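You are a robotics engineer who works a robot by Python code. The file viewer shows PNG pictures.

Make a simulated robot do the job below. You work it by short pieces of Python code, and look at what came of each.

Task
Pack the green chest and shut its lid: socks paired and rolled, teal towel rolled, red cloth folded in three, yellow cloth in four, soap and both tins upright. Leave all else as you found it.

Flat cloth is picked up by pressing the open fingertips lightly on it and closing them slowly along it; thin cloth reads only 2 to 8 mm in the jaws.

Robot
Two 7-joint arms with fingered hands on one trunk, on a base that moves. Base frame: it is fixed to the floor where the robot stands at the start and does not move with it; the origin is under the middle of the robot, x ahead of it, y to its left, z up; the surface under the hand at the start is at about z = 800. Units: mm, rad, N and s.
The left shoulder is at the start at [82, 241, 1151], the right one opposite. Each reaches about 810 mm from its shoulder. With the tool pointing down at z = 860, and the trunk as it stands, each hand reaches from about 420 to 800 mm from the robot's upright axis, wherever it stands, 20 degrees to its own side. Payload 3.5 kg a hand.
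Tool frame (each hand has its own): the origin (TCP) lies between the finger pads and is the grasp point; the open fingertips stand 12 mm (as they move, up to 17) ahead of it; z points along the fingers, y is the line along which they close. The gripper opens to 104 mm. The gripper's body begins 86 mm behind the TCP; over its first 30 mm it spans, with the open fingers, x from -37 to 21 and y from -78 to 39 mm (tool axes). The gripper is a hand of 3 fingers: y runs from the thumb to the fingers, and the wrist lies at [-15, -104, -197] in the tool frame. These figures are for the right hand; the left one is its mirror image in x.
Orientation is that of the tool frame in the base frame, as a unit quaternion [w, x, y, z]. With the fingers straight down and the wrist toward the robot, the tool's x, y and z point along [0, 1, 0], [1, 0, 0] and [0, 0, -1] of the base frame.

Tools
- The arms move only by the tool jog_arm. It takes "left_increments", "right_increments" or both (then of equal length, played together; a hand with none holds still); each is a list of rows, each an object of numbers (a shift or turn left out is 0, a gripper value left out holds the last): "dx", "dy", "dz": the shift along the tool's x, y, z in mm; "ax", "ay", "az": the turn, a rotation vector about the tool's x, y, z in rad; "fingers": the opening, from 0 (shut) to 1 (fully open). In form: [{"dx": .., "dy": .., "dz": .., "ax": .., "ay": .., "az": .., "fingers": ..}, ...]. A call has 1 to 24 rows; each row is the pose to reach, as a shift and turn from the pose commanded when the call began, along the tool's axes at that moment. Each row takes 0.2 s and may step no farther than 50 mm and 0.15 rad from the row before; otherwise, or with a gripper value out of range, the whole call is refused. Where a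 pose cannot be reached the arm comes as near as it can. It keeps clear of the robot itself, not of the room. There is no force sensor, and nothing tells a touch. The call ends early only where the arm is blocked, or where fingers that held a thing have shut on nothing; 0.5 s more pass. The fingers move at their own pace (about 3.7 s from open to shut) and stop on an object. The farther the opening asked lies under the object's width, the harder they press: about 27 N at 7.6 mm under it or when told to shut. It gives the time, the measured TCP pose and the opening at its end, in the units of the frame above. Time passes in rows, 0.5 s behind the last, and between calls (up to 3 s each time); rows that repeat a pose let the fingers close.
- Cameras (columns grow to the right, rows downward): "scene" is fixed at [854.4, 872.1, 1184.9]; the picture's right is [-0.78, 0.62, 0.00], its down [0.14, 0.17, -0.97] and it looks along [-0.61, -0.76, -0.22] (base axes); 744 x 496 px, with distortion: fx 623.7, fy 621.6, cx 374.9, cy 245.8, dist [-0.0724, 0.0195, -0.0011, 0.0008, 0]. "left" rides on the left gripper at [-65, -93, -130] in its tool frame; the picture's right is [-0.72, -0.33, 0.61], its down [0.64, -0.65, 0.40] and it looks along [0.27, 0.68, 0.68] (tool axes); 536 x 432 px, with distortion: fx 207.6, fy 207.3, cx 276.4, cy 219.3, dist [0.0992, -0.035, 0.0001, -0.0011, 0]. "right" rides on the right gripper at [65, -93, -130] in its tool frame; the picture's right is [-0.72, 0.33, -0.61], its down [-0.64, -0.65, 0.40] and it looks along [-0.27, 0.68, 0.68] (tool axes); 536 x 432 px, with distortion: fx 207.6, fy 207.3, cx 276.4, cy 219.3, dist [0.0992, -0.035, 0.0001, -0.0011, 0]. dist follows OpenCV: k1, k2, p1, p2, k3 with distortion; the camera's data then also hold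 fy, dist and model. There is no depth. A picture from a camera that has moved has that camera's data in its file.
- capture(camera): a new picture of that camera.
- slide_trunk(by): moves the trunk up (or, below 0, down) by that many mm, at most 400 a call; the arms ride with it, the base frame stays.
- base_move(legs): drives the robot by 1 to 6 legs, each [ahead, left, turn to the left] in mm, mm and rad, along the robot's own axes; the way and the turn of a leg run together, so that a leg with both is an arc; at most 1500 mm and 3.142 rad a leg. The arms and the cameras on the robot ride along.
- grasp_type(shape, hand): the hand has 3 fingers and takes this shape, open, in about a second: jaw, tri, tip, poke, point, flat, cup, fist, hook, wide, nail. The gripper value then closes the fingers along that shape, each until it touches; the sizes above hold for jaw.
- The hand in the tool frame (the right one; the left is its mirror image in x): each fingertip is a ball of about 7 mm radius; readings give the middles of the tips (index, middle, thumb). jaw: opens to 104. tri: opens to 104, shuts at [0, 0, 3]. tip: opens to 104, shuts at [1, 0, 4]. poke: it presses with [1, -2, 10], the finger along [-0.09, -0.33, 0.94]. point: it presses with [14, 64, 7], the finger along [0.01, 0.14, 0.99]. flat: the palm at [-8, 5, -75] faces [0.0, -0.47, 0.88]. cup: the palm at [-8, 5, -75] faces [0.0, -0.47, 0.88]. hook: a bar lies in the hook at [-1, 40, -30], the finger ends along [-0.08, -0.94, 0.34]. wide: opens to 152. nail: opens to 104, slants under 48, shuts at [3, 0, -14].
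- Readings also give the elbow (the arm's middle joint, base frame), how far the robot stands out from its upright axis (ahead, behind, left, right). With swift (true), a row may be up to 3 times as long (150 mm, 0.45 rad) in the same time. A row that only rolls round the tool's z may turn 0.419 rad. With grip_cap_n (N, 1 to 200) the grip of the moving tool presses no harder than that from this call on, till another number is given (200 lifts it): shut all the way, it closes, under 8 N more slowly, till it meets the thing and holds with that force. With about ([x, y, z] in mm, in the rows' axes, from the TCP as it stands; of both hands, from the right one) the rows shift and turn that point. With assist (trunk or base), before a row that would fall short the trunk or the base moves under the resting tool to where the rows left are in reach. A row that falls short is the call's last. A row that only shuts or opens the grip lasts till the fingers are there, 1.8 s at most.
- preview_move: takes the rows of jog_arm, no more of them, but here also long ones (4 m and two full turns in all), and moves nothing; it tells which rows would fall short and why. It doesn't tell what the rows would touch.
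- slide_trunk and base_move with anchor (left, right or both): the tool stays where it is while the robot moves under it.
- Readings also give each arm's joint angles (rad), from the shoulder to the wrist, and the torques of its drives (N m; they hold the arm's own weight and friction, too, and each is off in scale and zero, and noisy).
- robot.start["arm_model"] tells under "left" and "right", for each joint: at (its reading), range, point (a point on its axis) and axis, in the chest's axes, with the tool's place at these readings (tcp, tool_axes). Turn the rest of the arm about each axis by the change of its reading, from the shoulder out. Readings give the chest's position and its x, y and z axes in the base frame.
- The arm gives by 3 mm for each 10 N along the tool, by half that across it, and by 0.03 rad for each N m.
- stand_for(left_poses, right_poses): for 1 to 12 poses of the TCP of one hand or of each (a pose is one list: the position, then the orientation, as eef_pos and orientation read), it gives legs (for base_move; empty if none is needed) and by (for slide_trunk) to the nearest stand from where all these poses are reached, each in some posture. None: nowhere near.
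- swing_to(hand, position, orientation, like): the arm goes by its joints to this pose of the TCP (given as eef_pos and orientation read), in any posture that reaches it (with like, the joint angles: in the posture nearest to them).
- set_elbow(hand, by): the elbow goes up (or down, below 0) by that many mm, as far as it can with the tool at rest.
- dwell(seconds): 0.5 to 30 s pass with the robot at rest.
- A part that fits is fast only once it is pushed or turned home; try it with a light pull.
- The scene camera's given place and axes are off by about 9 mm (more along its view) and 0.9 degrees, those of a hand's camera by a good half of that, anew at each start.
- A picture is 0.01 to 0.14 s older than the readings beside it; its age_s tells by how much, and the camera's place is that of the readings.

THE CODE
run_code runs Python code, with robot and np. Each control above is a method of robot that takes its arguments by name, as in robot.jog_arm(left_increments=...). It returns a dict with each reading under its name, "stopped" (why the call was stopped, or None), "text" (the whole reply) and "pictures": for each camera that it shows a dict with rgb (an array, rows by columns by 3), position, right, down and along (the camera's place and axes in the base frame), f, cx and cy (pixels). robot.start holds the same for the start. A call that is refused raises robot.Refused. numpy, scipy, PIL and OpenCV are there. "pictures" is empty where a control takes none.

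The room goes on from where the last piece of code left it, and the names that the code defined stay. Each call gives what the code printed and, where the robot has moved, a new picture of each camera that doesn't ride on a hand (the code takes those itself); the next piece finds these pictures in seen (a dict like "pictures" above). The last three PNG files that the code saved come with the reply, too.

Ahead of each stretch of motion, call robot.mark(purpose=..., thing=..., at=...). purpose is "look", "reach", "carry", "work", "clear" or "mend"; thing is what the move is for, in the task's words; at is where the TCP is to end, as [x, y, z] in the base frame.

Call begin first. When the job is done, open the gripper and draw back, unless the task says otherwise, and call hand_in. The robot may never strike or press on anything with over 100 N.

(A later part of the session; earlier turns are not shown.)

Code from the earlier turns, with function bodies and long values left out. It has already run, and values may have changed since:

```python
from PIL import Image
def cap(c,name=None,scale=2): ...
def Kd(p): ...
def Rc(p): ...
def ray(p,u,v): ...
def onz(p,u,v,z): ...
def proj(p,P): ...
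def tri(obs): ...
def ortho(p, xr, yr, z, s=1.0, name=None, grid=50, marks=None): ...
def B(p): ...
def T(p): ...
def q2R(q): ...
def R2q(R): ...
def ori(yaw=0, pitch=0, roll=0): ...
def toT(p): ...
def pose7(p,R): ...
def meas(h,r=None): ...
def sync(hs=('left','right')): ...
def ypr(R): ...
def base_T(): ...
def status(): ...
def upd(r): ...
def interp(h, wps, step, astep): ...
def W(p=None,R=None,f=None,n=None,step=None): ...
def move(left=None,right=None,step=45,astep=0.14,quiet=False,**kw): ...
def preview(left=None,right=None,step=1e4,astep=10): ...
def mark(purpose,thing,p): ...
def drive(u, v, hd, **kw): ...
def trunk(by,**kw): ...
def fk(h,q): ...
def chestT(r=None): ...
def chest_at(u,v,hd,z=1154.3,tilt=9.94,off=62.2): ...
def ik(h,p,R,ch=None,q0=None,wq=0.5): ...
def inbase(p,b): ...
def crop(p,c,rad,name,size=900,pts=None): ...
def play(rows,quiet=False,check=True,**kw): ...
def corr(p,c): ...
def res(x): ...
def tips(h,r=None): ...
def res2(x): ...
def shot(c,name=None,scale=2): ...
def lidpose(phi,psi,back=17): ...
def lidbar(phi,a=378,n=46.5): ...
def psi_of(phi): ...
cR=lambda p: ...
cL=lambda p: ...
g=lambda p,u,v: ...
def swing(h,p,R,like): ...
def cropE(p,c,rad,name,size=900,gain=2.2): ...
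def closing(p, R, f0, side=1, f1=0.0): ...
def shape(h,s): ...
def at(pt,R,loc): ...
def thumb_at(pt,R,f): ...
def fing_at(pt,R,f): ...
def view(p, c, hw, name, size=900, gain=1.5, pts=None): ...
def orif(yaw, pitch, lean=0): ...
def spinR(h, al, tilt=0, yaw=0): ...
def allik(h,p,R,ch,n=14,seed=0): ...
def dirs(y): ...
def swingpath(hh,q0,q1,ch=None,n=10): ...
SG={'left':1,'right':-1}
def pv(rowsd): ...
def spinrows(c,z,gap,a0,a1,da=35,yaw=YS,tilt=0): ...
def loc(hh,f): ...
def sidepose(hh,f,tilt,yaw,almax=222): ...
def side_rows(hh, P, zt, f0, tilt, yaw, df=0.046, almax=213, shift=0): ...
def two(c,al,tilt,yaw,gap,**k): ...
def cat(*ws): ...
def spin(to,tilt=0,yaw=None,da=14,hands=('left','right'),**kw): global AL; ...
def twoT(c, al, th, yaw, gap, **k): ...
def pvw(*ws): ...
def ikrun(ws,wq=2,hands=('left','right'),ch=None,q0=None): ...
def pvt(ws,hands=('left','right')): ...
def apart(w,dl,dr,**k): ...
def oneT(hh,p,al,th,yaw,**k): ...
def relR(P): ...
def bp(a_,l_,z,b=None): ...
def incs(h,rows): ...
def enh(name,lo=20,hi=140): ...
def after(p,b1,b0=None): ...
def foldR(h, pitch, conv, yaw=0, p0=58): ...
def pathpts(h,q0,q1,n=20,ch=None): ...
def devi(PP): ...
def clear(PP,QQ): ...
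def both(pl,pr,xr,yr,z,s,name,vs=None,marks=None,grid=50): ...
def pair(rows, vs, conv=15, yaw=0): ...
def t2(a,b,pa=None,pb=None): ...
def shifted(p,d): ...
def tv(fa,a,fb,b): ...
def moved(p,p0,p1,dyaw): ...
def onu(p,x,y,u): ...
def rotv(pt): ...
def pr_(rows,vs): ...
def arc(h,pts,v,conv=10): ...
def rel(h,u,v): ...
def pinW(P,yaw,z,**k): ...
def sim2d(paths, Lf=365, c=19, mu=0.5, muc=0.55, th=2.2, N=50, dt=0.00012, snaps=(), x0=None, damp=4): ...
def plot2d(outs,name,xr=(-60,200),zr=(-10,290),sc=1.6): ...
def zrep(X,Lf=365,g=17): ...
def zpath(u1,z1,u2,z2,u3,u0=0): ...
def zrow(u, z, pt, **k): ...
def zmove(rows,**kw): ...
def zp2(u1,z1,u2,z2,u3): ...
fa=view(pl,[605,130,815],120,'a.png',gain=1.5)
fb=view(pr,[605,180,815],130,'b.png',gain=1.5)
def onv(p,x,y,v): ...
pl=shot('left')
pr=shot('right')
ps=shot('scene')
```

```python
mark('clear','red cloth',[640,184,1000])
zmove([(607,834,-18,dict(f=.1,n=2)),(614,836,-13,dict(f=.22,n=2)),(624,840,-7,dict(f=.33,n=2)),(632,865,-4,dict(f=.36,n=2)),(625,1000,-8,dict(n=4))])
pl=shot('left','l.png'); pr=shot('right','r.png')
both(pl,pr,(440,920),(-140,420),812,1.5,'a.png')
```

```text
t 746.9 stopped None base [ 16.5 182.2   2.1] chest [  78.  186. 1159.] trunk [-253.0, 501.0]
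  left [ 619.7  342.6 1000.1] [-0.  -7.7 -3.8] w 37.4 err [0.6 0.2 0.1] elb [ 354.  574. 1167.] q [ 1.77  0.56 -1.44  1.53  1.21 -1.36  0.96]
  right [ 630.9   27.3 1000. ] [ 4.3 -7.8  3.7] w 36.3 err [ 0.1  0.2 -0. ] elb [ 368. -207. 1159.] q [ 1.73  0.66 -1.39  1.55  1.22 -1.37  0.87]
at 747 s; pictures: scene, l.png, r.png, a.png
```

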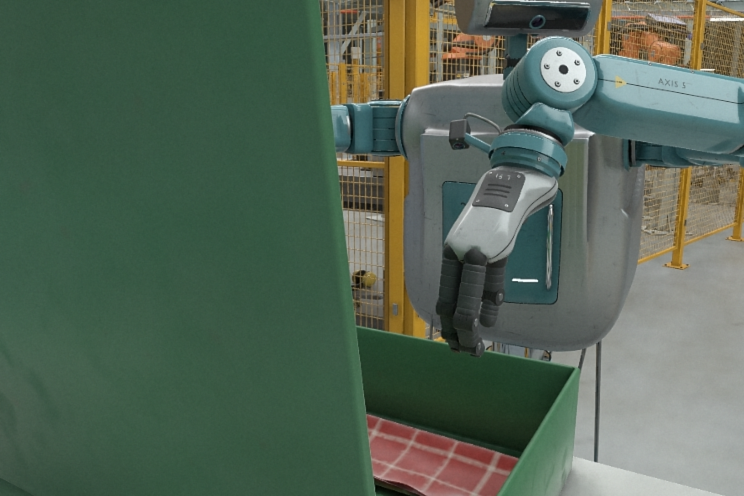

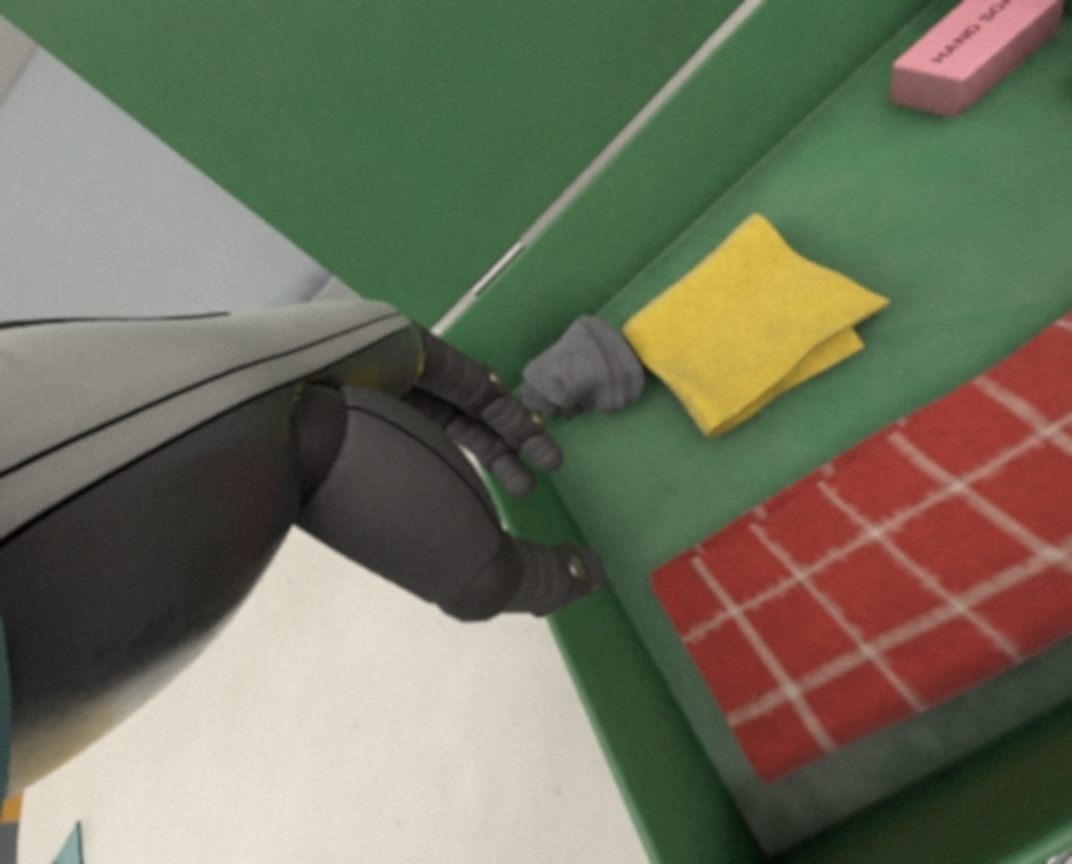

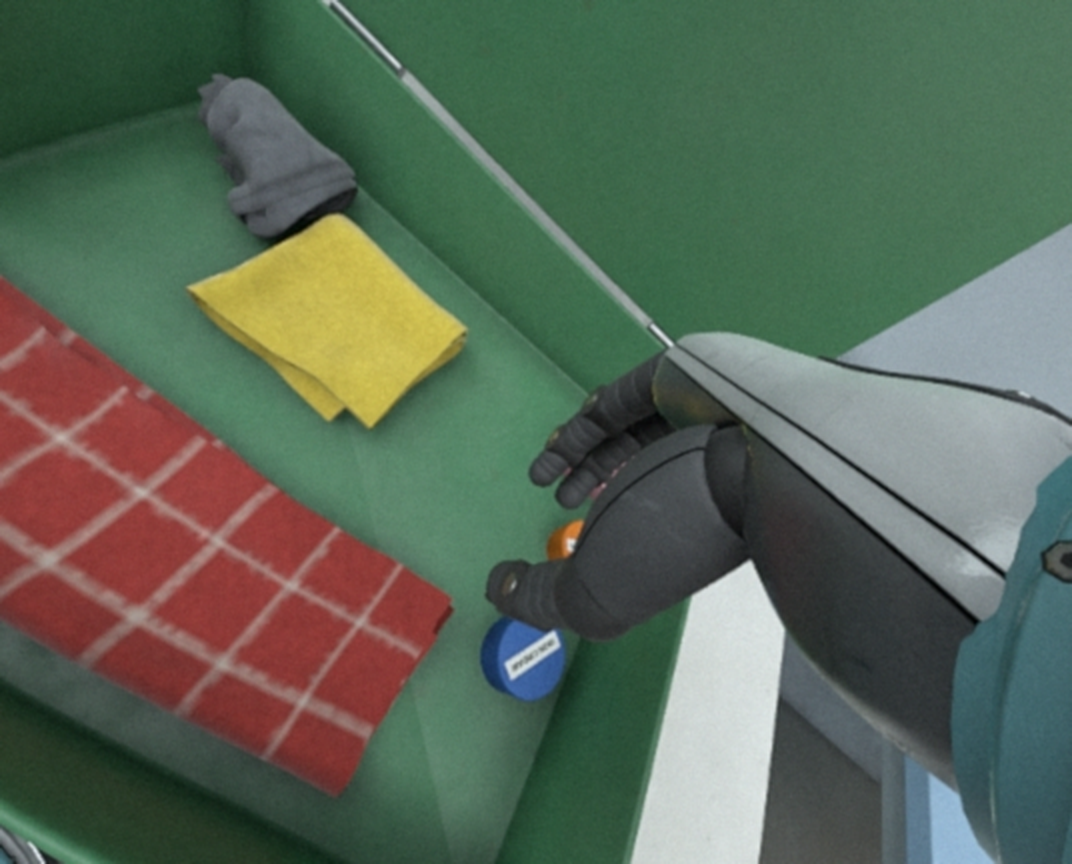

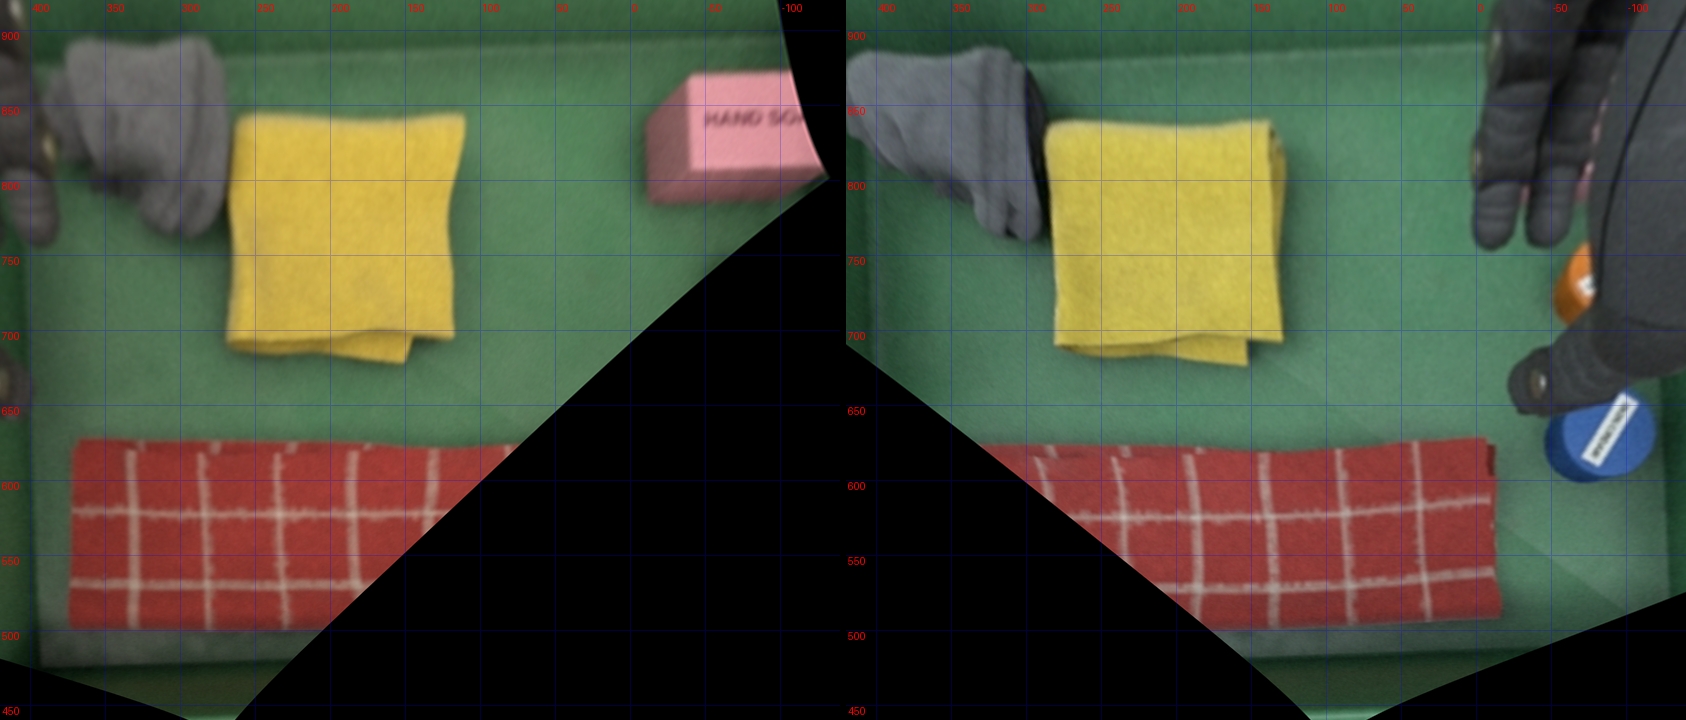

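```python
view(pr,[820,335,830],90,'a.png',gain=1.8);view(pl,[820,335,830],90,'b.png',gain=1.8)
mark('reach','teal towel',[575,1200,1000])
drive(-30,1215,0)
pl=shot('left','l.png'); pr=shot('right','r.png')
both(pl,pr,(400,880),(1080,1600),810,1.6,'c.png')
```

```text
t 752.3 stopped None base [ -27.  1203.6   -0.7] chest [  36. 1202. 1159.] trunk [-253.0, 501.0]
  left [ 582.9 1336.5 1000. ] [-2.4 -7.6 -3.8] w 37.4 err [0. 0. 0.] elb [ 327. 1579. 1167.] q [ 1.77  0.56 -1.44  1.53  1.21 -1.36  0.96]
  right [ 581.7 1020.9 1000. ] [ 2.1 -7.9  3.7] w 36.3 err [0. 0. 0.] elb [ 310.  798. 1159.] q [ 1.73  0.66 -1.39  1.54  1.22 -1.37  0.87]
at 752 s; pictures: scene, l.png, r.png, c.png
```

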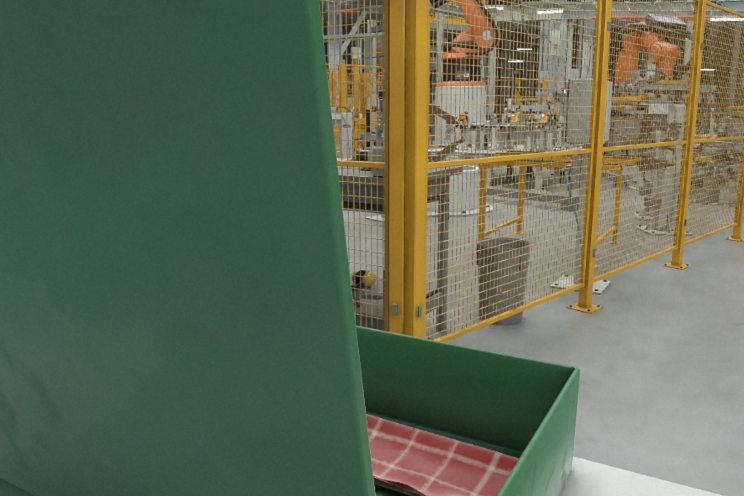

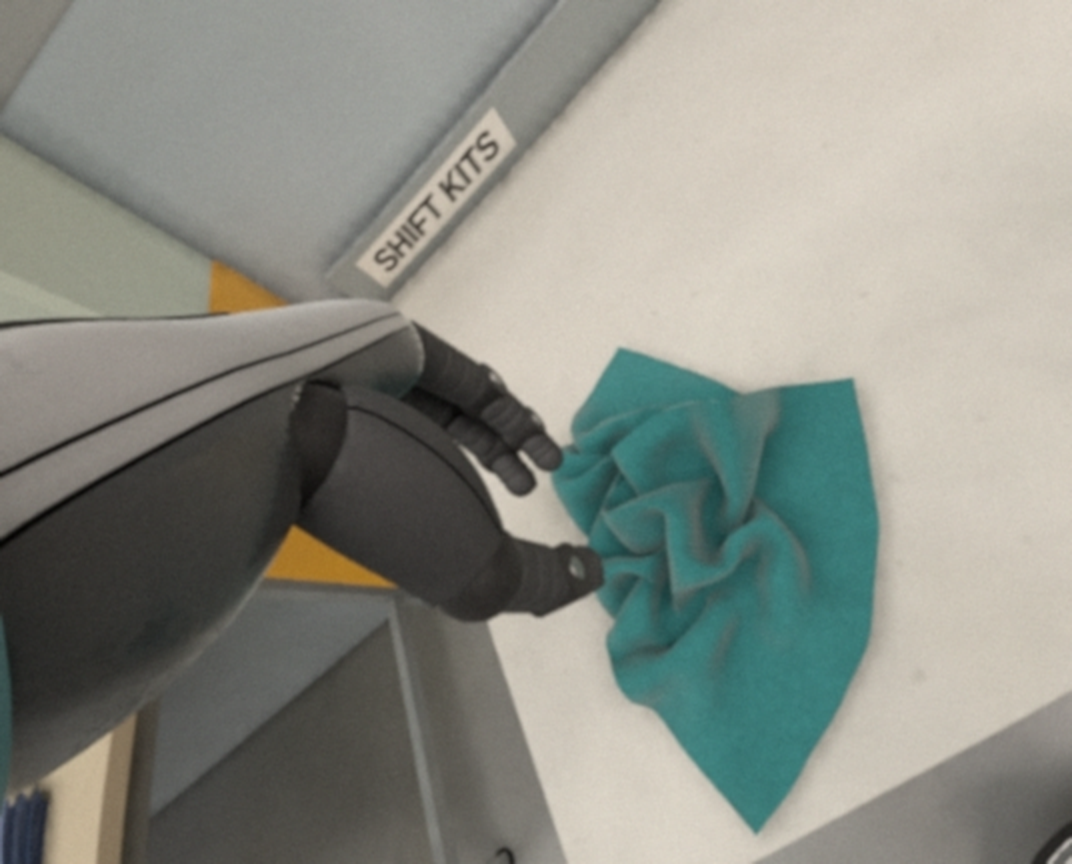

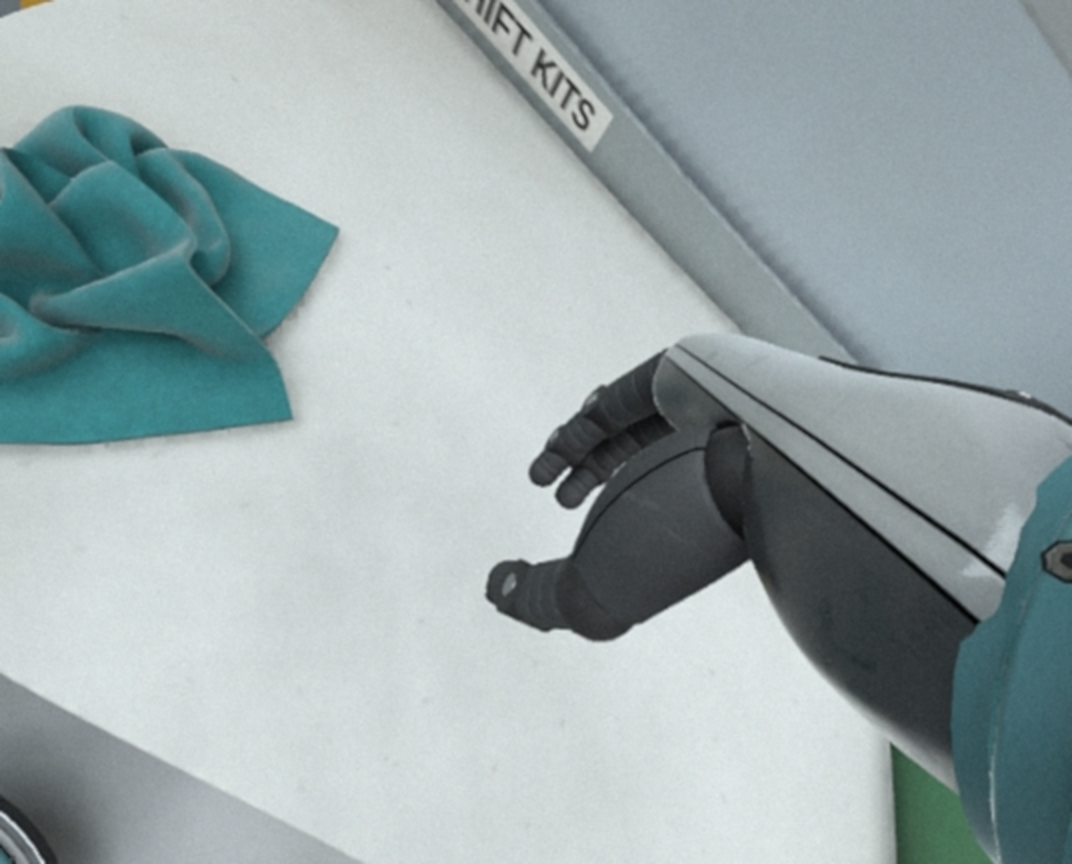

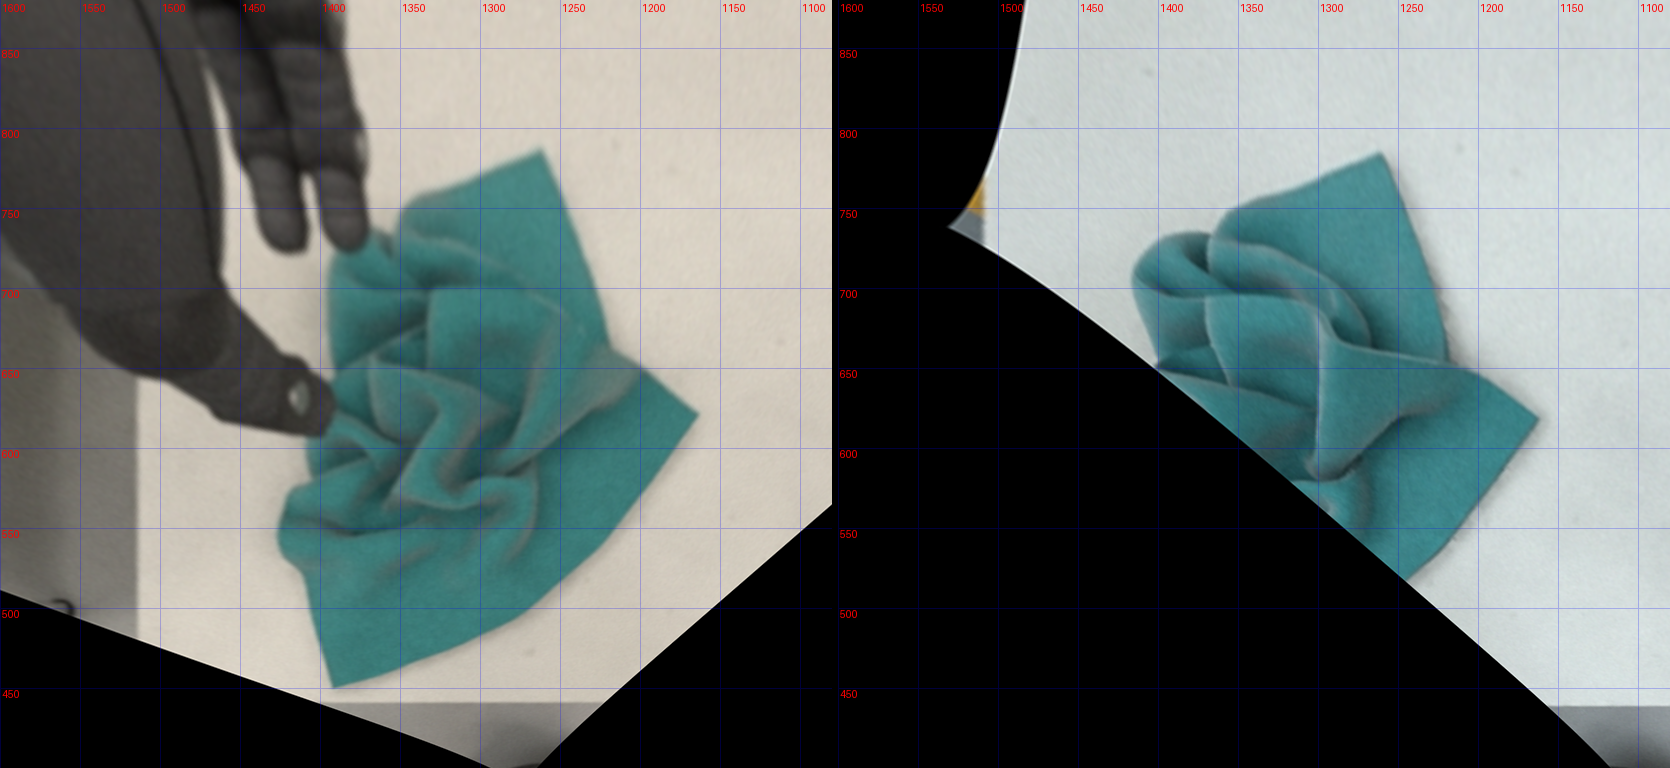

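View a.png

```text
The path a.png is not an absolute path, it should start with `/`. Maybe you meant /a.png?
```

```python
import os;print(os.getcwd())
def branch(h,P,als,q0,ch,tilt=0,yaw=0,pr_=True):
    q=np.array(q0,float);out=[]
    for al in als:
        p=P(al) if callable(P) else P
        q,e,pts=ik(h,p,spinR(h,al,tilt(al) if callable(tilt) else tilt,yaw(al) if callable(yaw) else yaw),ch,q,wq=2)
        out.append((al,q,e,pts))
        if pr_: print(al,q.round(2),round(e,1),'elb',pts[3].round(),'wr',pts[5].round())
    return out
ch0=chest_at(-30,1215,0,1156,9.7,60.5)
P=np.array([470,1215+130,1160.])
print('A');_=branch('left',P,range(180,720,30),[1.6,0.9,-1.6,1.6,0.3,0,2.4],ch0)
print('A down');_=branch('left',P,range(210,30,-30),_[1][1],ch0)
```

```text
/workdir/runs/start0
A
180 [ 1.76  1.28 -1.62  2.15  0.49  0.06  2.64] 0.0 elb [ 164. 1736. 1154.] wr [ 366. 1542. 1145.]
210 [ 1.11  1.17 -1.03  2.04  0.69  0.3   1.83] 0.1 elb [ 174. 1723. 1082.] wr [ 387. 1542. 1095.]
240 [ 1.05  1.01 -0.98  1.82  0.5   0.68  1.53] 0.0 elb [ 199. 1699. 1051.] wr [ 431. 1542. 1062.]
270 [ 1.11  0.85 -0.96  1.56  0.29  1.07  1.3 ] 0.0 elb [ 235. 1667. 1039.] wr [ 485. 1542. 1056.]
300 [ 1.23  0.7  -0.94  1.29  0.09  1.44  1.04] 0.0 elb [ 272. 1633. 1048.] wr [ 535. 1542. 1077.]
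330 [ 1.37  0.6  -0.91  1.09 -0.13  1.73  0.72] 0.0 elb [ 300. 1608. 1073.] wr [ 568. 1542. 1121.]
360 [ 1.47  0.57 -0.89  1.04 -0.38  1.89  0.34] 0.0 elb [ 311. 1600. 1100.] wr [ 574. 1542. 1175.]
390 [ 1.52  0.62 -0.84  1.17 -0.64  1.88 -0.04] 0.0 elb [ 306. 1613. 1114.] wr [ 553. 1542. 1225.]
420 [ 1.49  0.71 -0.77  1.41 -0.88  1.74 -0.37] 0.0 elb [ 289. 1638. 1114.] wr [ 509. 1542. 1258.]
450 [ 1.4   0.83 -0.68  1.69 -1.1   1.52 -0.66] 0.0 elb [ 263. 1665. 1102.] wr [ 455. 1542. 1264.]
480 [ 1.24  0.94 -0.58  1.94 -1.32  1.23 -0.96] 0.0 elb [ 230. 1689. 1081.] wr [ 405. 1542. 1243.]
510 [ 1.    1.01 -0.47  2.11 -1.52  0.87 -1.29] 0.0 elb [ 194. 1703. 1055.] wr [ 372. 1542. 1199.]
540 [ 0.75  0.96 -0.35  2.15 -1.58  0.53 -1.81] 0.0 elb [ 172. 1697. 1015.] wr [ 365. 1542. 1145.]
570 [ 0.56  0.58 -0.09  2.04 -1.31  0.63 -2.76] 0.1 elb [ 175. 1618.  929.] wr [ 387. 1542. 1095.]
600 [ 0.64  0.07  0.26  2.06 -1.57  1.15 -2.98] 55.3 elb [ 211. 1484.  897.] wr [ 385. 1541. 1108.]
630 [ 1.12  0.86 -0.97  1.56 -2.84 -1.07 -1.85] 0.1 elb [ 235. 1668. 1041.] wr [ 485. 1542. 1055.]
660 [ 1.4   0.77 -1.25  1.29 -2.84 -1.47 -2.25] 0.0 elb [ 275. 1646. 1083.] wr [ 535. 1542. 1077.]
690 [ 1.7   0.69 -1.61  1.09 -2.84 -1.76 -2.73] 0.0 elb [ 301. 1625. 1141.] wr [ 568. 1542. 1121.]
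A down
210 [ 1.11  1.16 -1.02  2.04  0.69  0.3   1.83] 0.0 elb [ 174. 1723. 1082.] wr [ 387. 1542. 1095.]
180 [ 1.01  1.17 -0.74  2.15  1.72 -0.27  1.29] 0.2 elb [ 165. 1726. 1078.] wr [ 365. 1542. 1145.]
150 [ 1.24  1.16 -0.81  2.11  1.74 -0.67  1.82] 0.0 elb [ 182. 1724. 1103.] wr [ 372. 1542. 1199.]
120 [ 1.43  1.06 -0.87  1.94  1.95 -1.07  2.13] 0.0 elb [ 215. 1707. 1120.] wr [ 405. 1542. 1243.]
90 [ 1.56  0.92 -0.94  1.69  2.17 -1.39  2.4 ] 0.0 elb [ 251. 1682. 1134.] wr [ 455. 1542. 1264.]
60 [ 1.62  0.79 -1.01  1.41  2.39 -1.65  2.68] 0.0 elb [ 280. 1652. 1141.] wr [ 509. 1542. 1258.]
at 752 s; pictures: none, as the robot has not moved
```

```python
mark('reach','teal towel',[530,1295,817])
PL0,PR0=np.array([502,1370.]),np.array([601,1228.]);PL1,PR1=np.array([452,1315.]),np.array([452,1114.])
move(left=[pinW(PL0,8,880,f=.38,n=4),pinW(PL0,8,835,n=2),pinW(PL0,8,816.8,n=2)],right=[pinW(PR0,30,880,f=.38,n=6),pinW(PR0,30,835,n=2),pinW(PR0,30,816.8,n=2)])
print(tips('left').round(1),tips('right').round(1))
pl=shot('left'); pr=shot('right')
both(pl,pr,(380,800),(1020,1480),805,1.8,'b.png')
```

```text
t 754.7 stopped None base [ -27.  1203.8   -0.7] chest [  36. 1202. 1158.] trunk [-253.0, 501.0]
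  left [ 476.6 1366.4  818.1] [ 7.9 -7.8 -0.2] w 37.8 err [0.4 0.  1.3] elb [ 291. 1622. 1085.] q [ 1.46  0.74 -1.66  1.96  0.75 -1.33  1.51]
  right [ 578.6 1215.   817.9] [29.8 -7.8 -0.1] w 39.4 err [0.1 0.  1.1] elb [ 346.  950. 1073.] q [ 1.46  0.13 -1.56  1.11  1.06 -0.99  0.57]
[[ 502.8 1364.2  810.7]
 [ 500.1 1380.3  810.6]
 [ 449.7 1362.8  818.3]] [[ 598.6 1233.1  811. ]
 [ 606.6 1219.   809.6]
 [ 554.5 1201.2  818.7]]
at 755 s; pictures: scene, b.png
```

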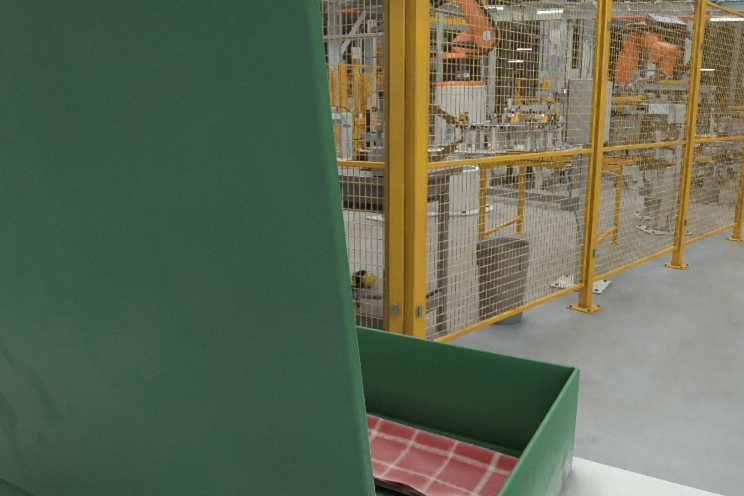

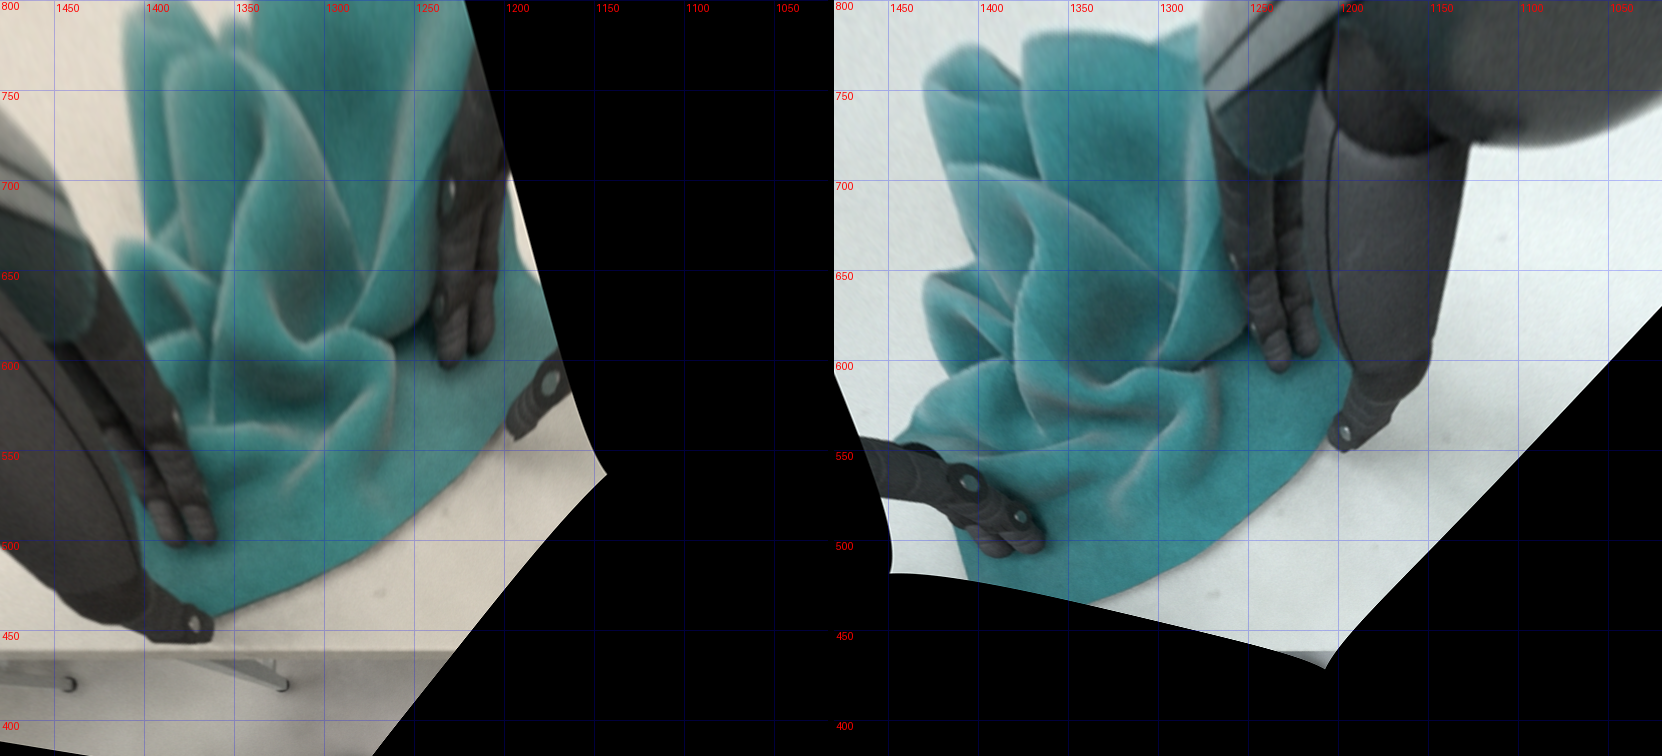

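```python
mark('work','teal towel',[430,1215,817])
PL1,PR1=np.array([458,1315.]),np.array([462,1116.])
L=[];Rr=[]
for t in np.linspace(0,1,10)[1:]:
    L.append(pinW(PL0+(PL1-PL0)*t,8-21*t,816.8,n=1));Rr.append(pinW(PR0+(PR1-PR0)*t,30-48*t,816.8,n=1))
move(left=L,right=Rr)
pl=shot('left','l.png'); pr=shot('right','r.png')
both(pl,pr,(360,740),(980,1440),805,1.8,'b.png')
```

```text
t 757.1 stopped None base [ -27.  1203.8   -0.7] chest [  36. 1202. 1159.] trunk [-253.0, 501.0]
  left [ 432.6 1321.1  817.7] [-13.   -7.8  -0.2] w 40.2 err [-0.1  0.2  0.9] elb [ 292. 1619. 1083.] q [ 1.45  0.72 -1.7   2.09  0.73 -1.24  1.31]
  right [ 436.9 1123.7  817.7] [-18.   -7.8  -0. ] w 39.4 err [-0.4 -0.3  0.9] elb [ 316.  857. 1044.] q [ 1.34  0.44 -1.57  1.96  0.68 -1.68  1.8 ]
at 758 s; pictures: scene, l.png, r.png, b.png
```

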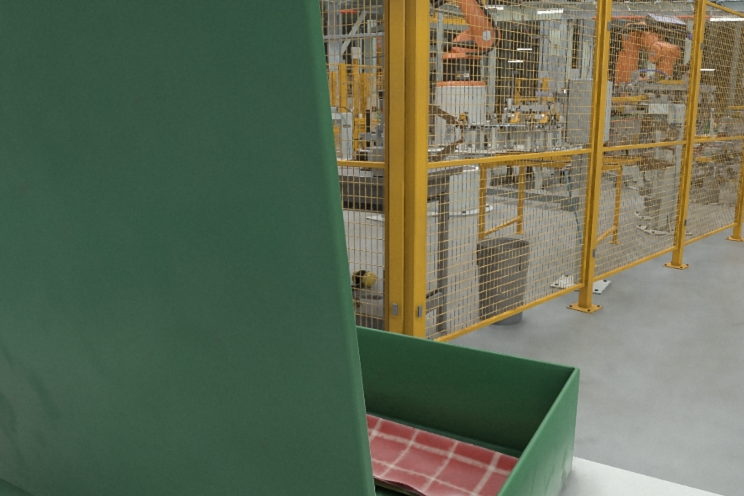

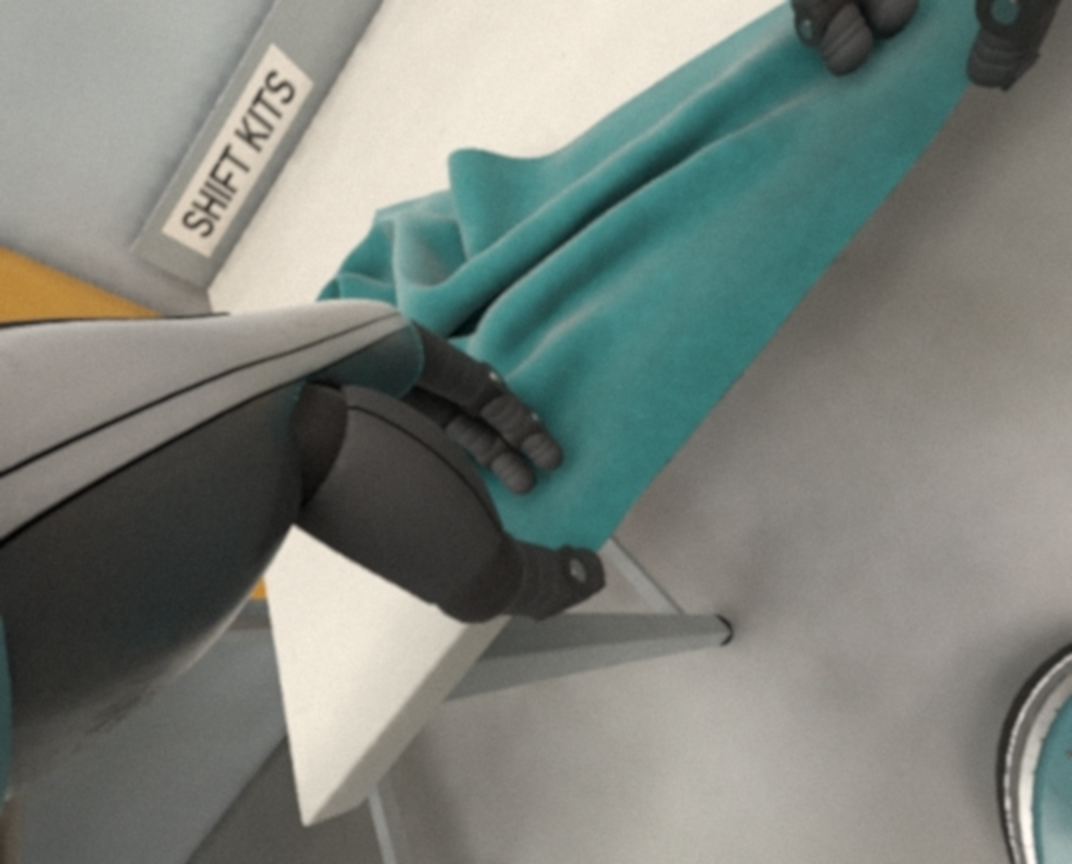

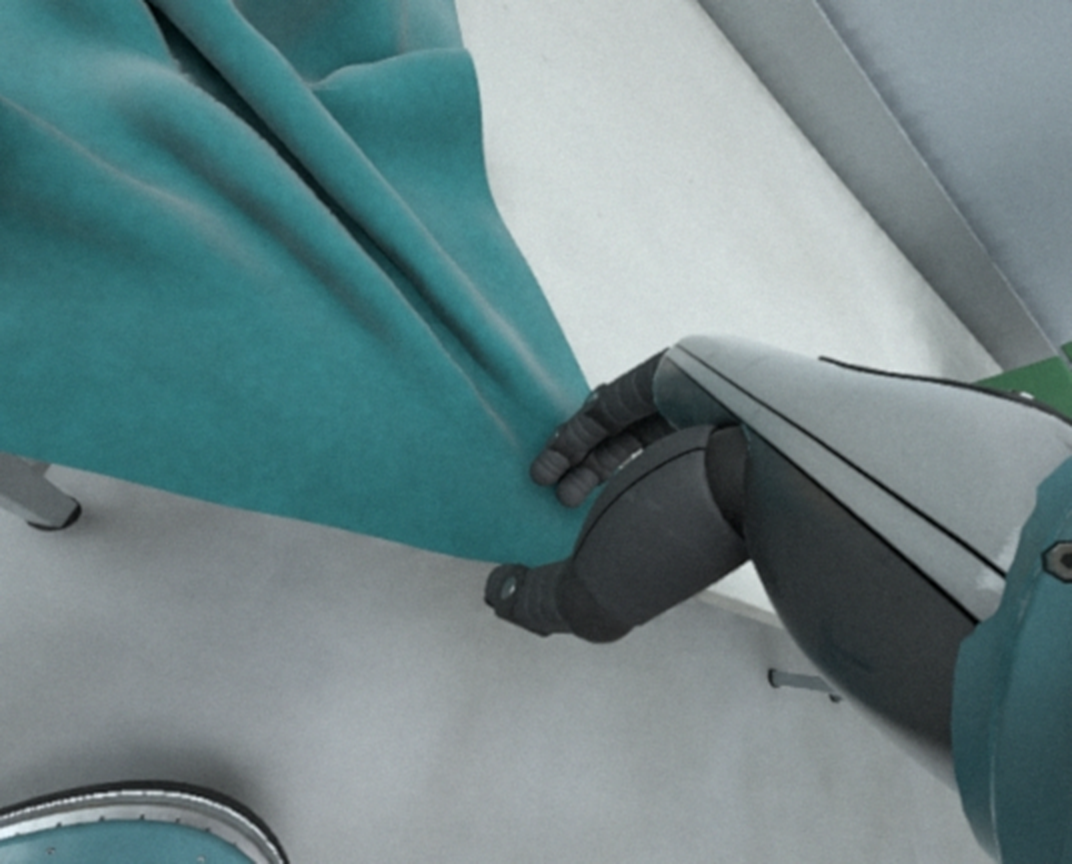

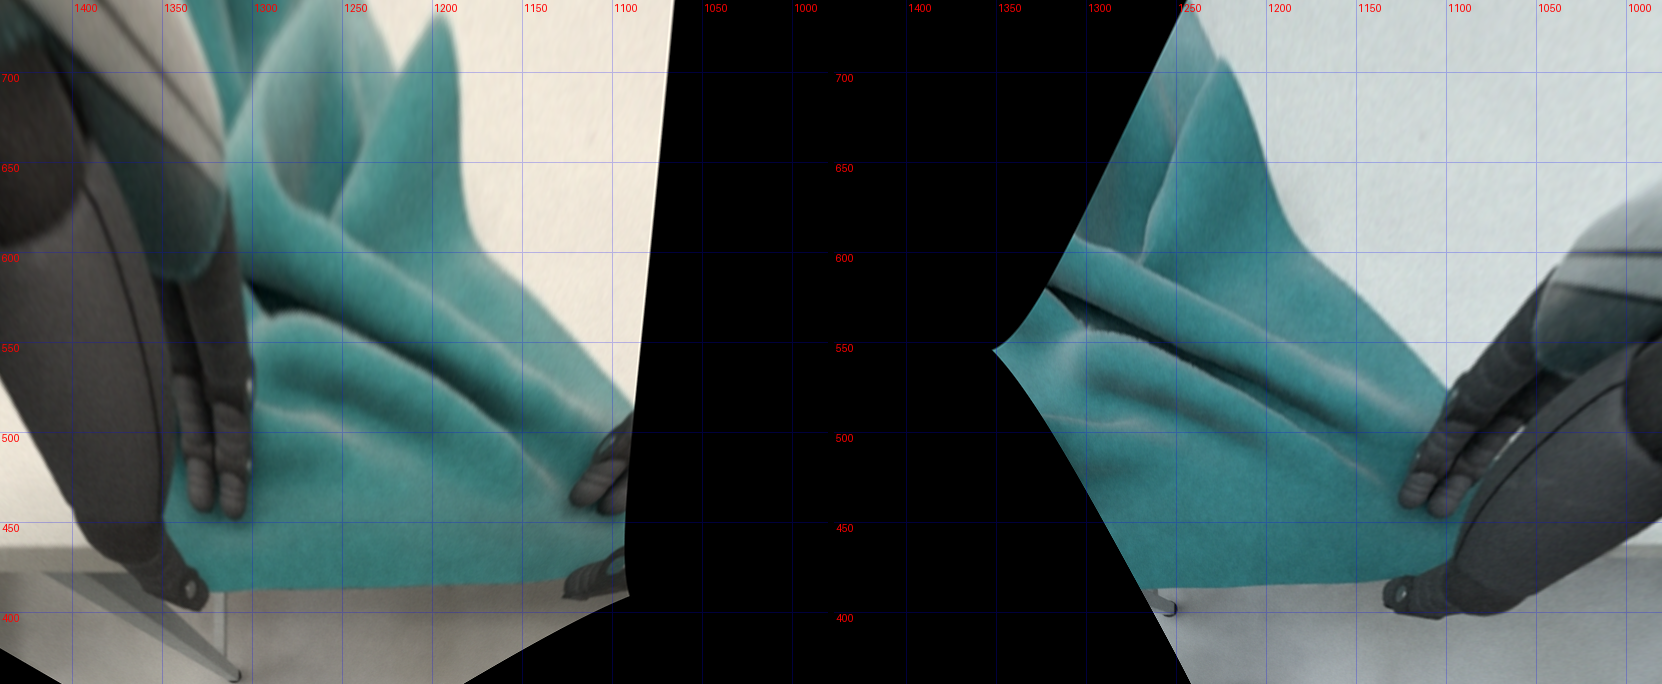

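```python
def sideR(h,al,tilt,conv): return spinR(h,al,tilt,SG[h]*conv)
VT={'left':1352,'right':1060}
ws=[{h:W([430,VT[h]+SG[h]*25,880],sideR(h,150,50,12)) for h in SG},{h:W([408,VT[h]+SG[h]*50,830],sideR(h,115,12,14)) for h in SG},{h:W([404,VT[h]+SG[h]*40,798],sideR(h,108,0,14)) for h in SG},{h:W([418,VT[h]-SG[h]*18,798],sideR(h,108,0,14)) for h in SG}]
ikrun(ws);print(pvt(ws))
move(left=[pinW((452,1315),-13,816.8,n=2)],right=[pinW((446,1116),-22,816.8,n=2)])
mark('reach','teal towel',[418,1206,798])
move(left=[pinW((452,1317),-13,840,n=1),ws[0]['left']],right=[pinW((446,1114),-20,840,n=1),ws[0]['right']])
pl=shot('left','l.png'); pr=shot('right','r.png')
both(pl,pr,(360,740),(980,1440),803,1.8,'b.png')
```

```text
left [ 1.28  1.13 -1.47  2.36  0.66 -1.14  2.31] 0.0 elb [ 197. 1703. 1090.] wr [ 314. 1451. 1056.] cam [ 382. 1372. 1046.]
left [ 1.05  1.33 -1.55  2.09  1.26 -0.32  2.29] 0.1 elb [ 135. 1729. 1093.] wr [ 310. 1557.  957.] cam [ 402. 1508.  966.]
left [ 0.52  1.2  -1.06  1.88  2.05 -0.34  1.48] 0.2 elb [ 117. 1714. 1036.] wr [ 311. 1572.  893.] cam [ 405. 1526.  907.]
left [ 0.61  1.06 -1.12  1.91  1.53 -0.33  2.  ] 0.1 elb [ 141. 1692. 1006.] wr [ 325. 1514.  893.] cam [ 419. 1468.  907.]
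right [ 1.17  1.08 -1.34  2.35  0.65 -1.2   2.27] 0.0 elb [ 196.  707. 1072.] wr [ 314.  961. 1056.] cam [ 382. 1040. 1046.]
right [ 0.92  1.3  -1.39  2.09  1.22 -0.37  2.31] 0.1 elb [ 131.  678. 1081.] wr [310. 855. 957.] cam [402. 904. 966.]
right [ 0.5   1.16 -1.02  1.89  1.93 -0.36  1.58] 0.1 elb [ 113.  694. 1027.] wr [311. 840. 893.] cam [405. 886. 907.]
right [ 0.55  1.01 -1.04  1.91  1.45 -0.39  2.04] 0.1 elb [135. 719. 993.] wr [325. 898. 893.] cam [419. 944. 907.]
every row is in reach
t 758.5 stopped None base [ -27.  1203.8   -0.7] chest [  36. 1202. 1159.] trunk [-253.0, 501.0]
  left [ 427.1 1321.2  818. ] [-12.8  -7.8  -0.2] w 39.8 err [0.4 0.4 1.2] elb [ 291. 1620. 1082.] q [ 1.45  0.73 -1.7   2.11  0.72 -1.25  1.33]
  right [ 421.8 1126.3  817.8] [-22.   -7.9   0. ] w 39.4 err [-0.1  0.6  1. ] elb [ 317.  863. 1041.] q [ 1.33  0.42 -1.58  1.99  0.68 -1.74  1.91]
t 761.7 stopped None base [ -27.  1203.8   -0.7] chest [  36. 1202. 1159.] trunk [-253.0, 501.0]
  left [ 429.3 1376.8  880. ] [ 36.  -18.8 -36. ] w 39.4 err [-0.7 -0.2 -0. ] elb [ 196. 1703. 1088.] q [ 1.26  1.13 -1.45  2.36  0.65 -1.15  2.31]
  right [ 430.  1035.8  880.5] [-35.9 -18.5  36.1] w 39.4 err [-0.   0.8  0.5] elb [ 195.  708. 1066.] q [ 1.13  1.08 -1.3   2.35  0.64 -1.22  2.26]
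at 762 s; pictures: scene, l.png, r.png, b.png
```

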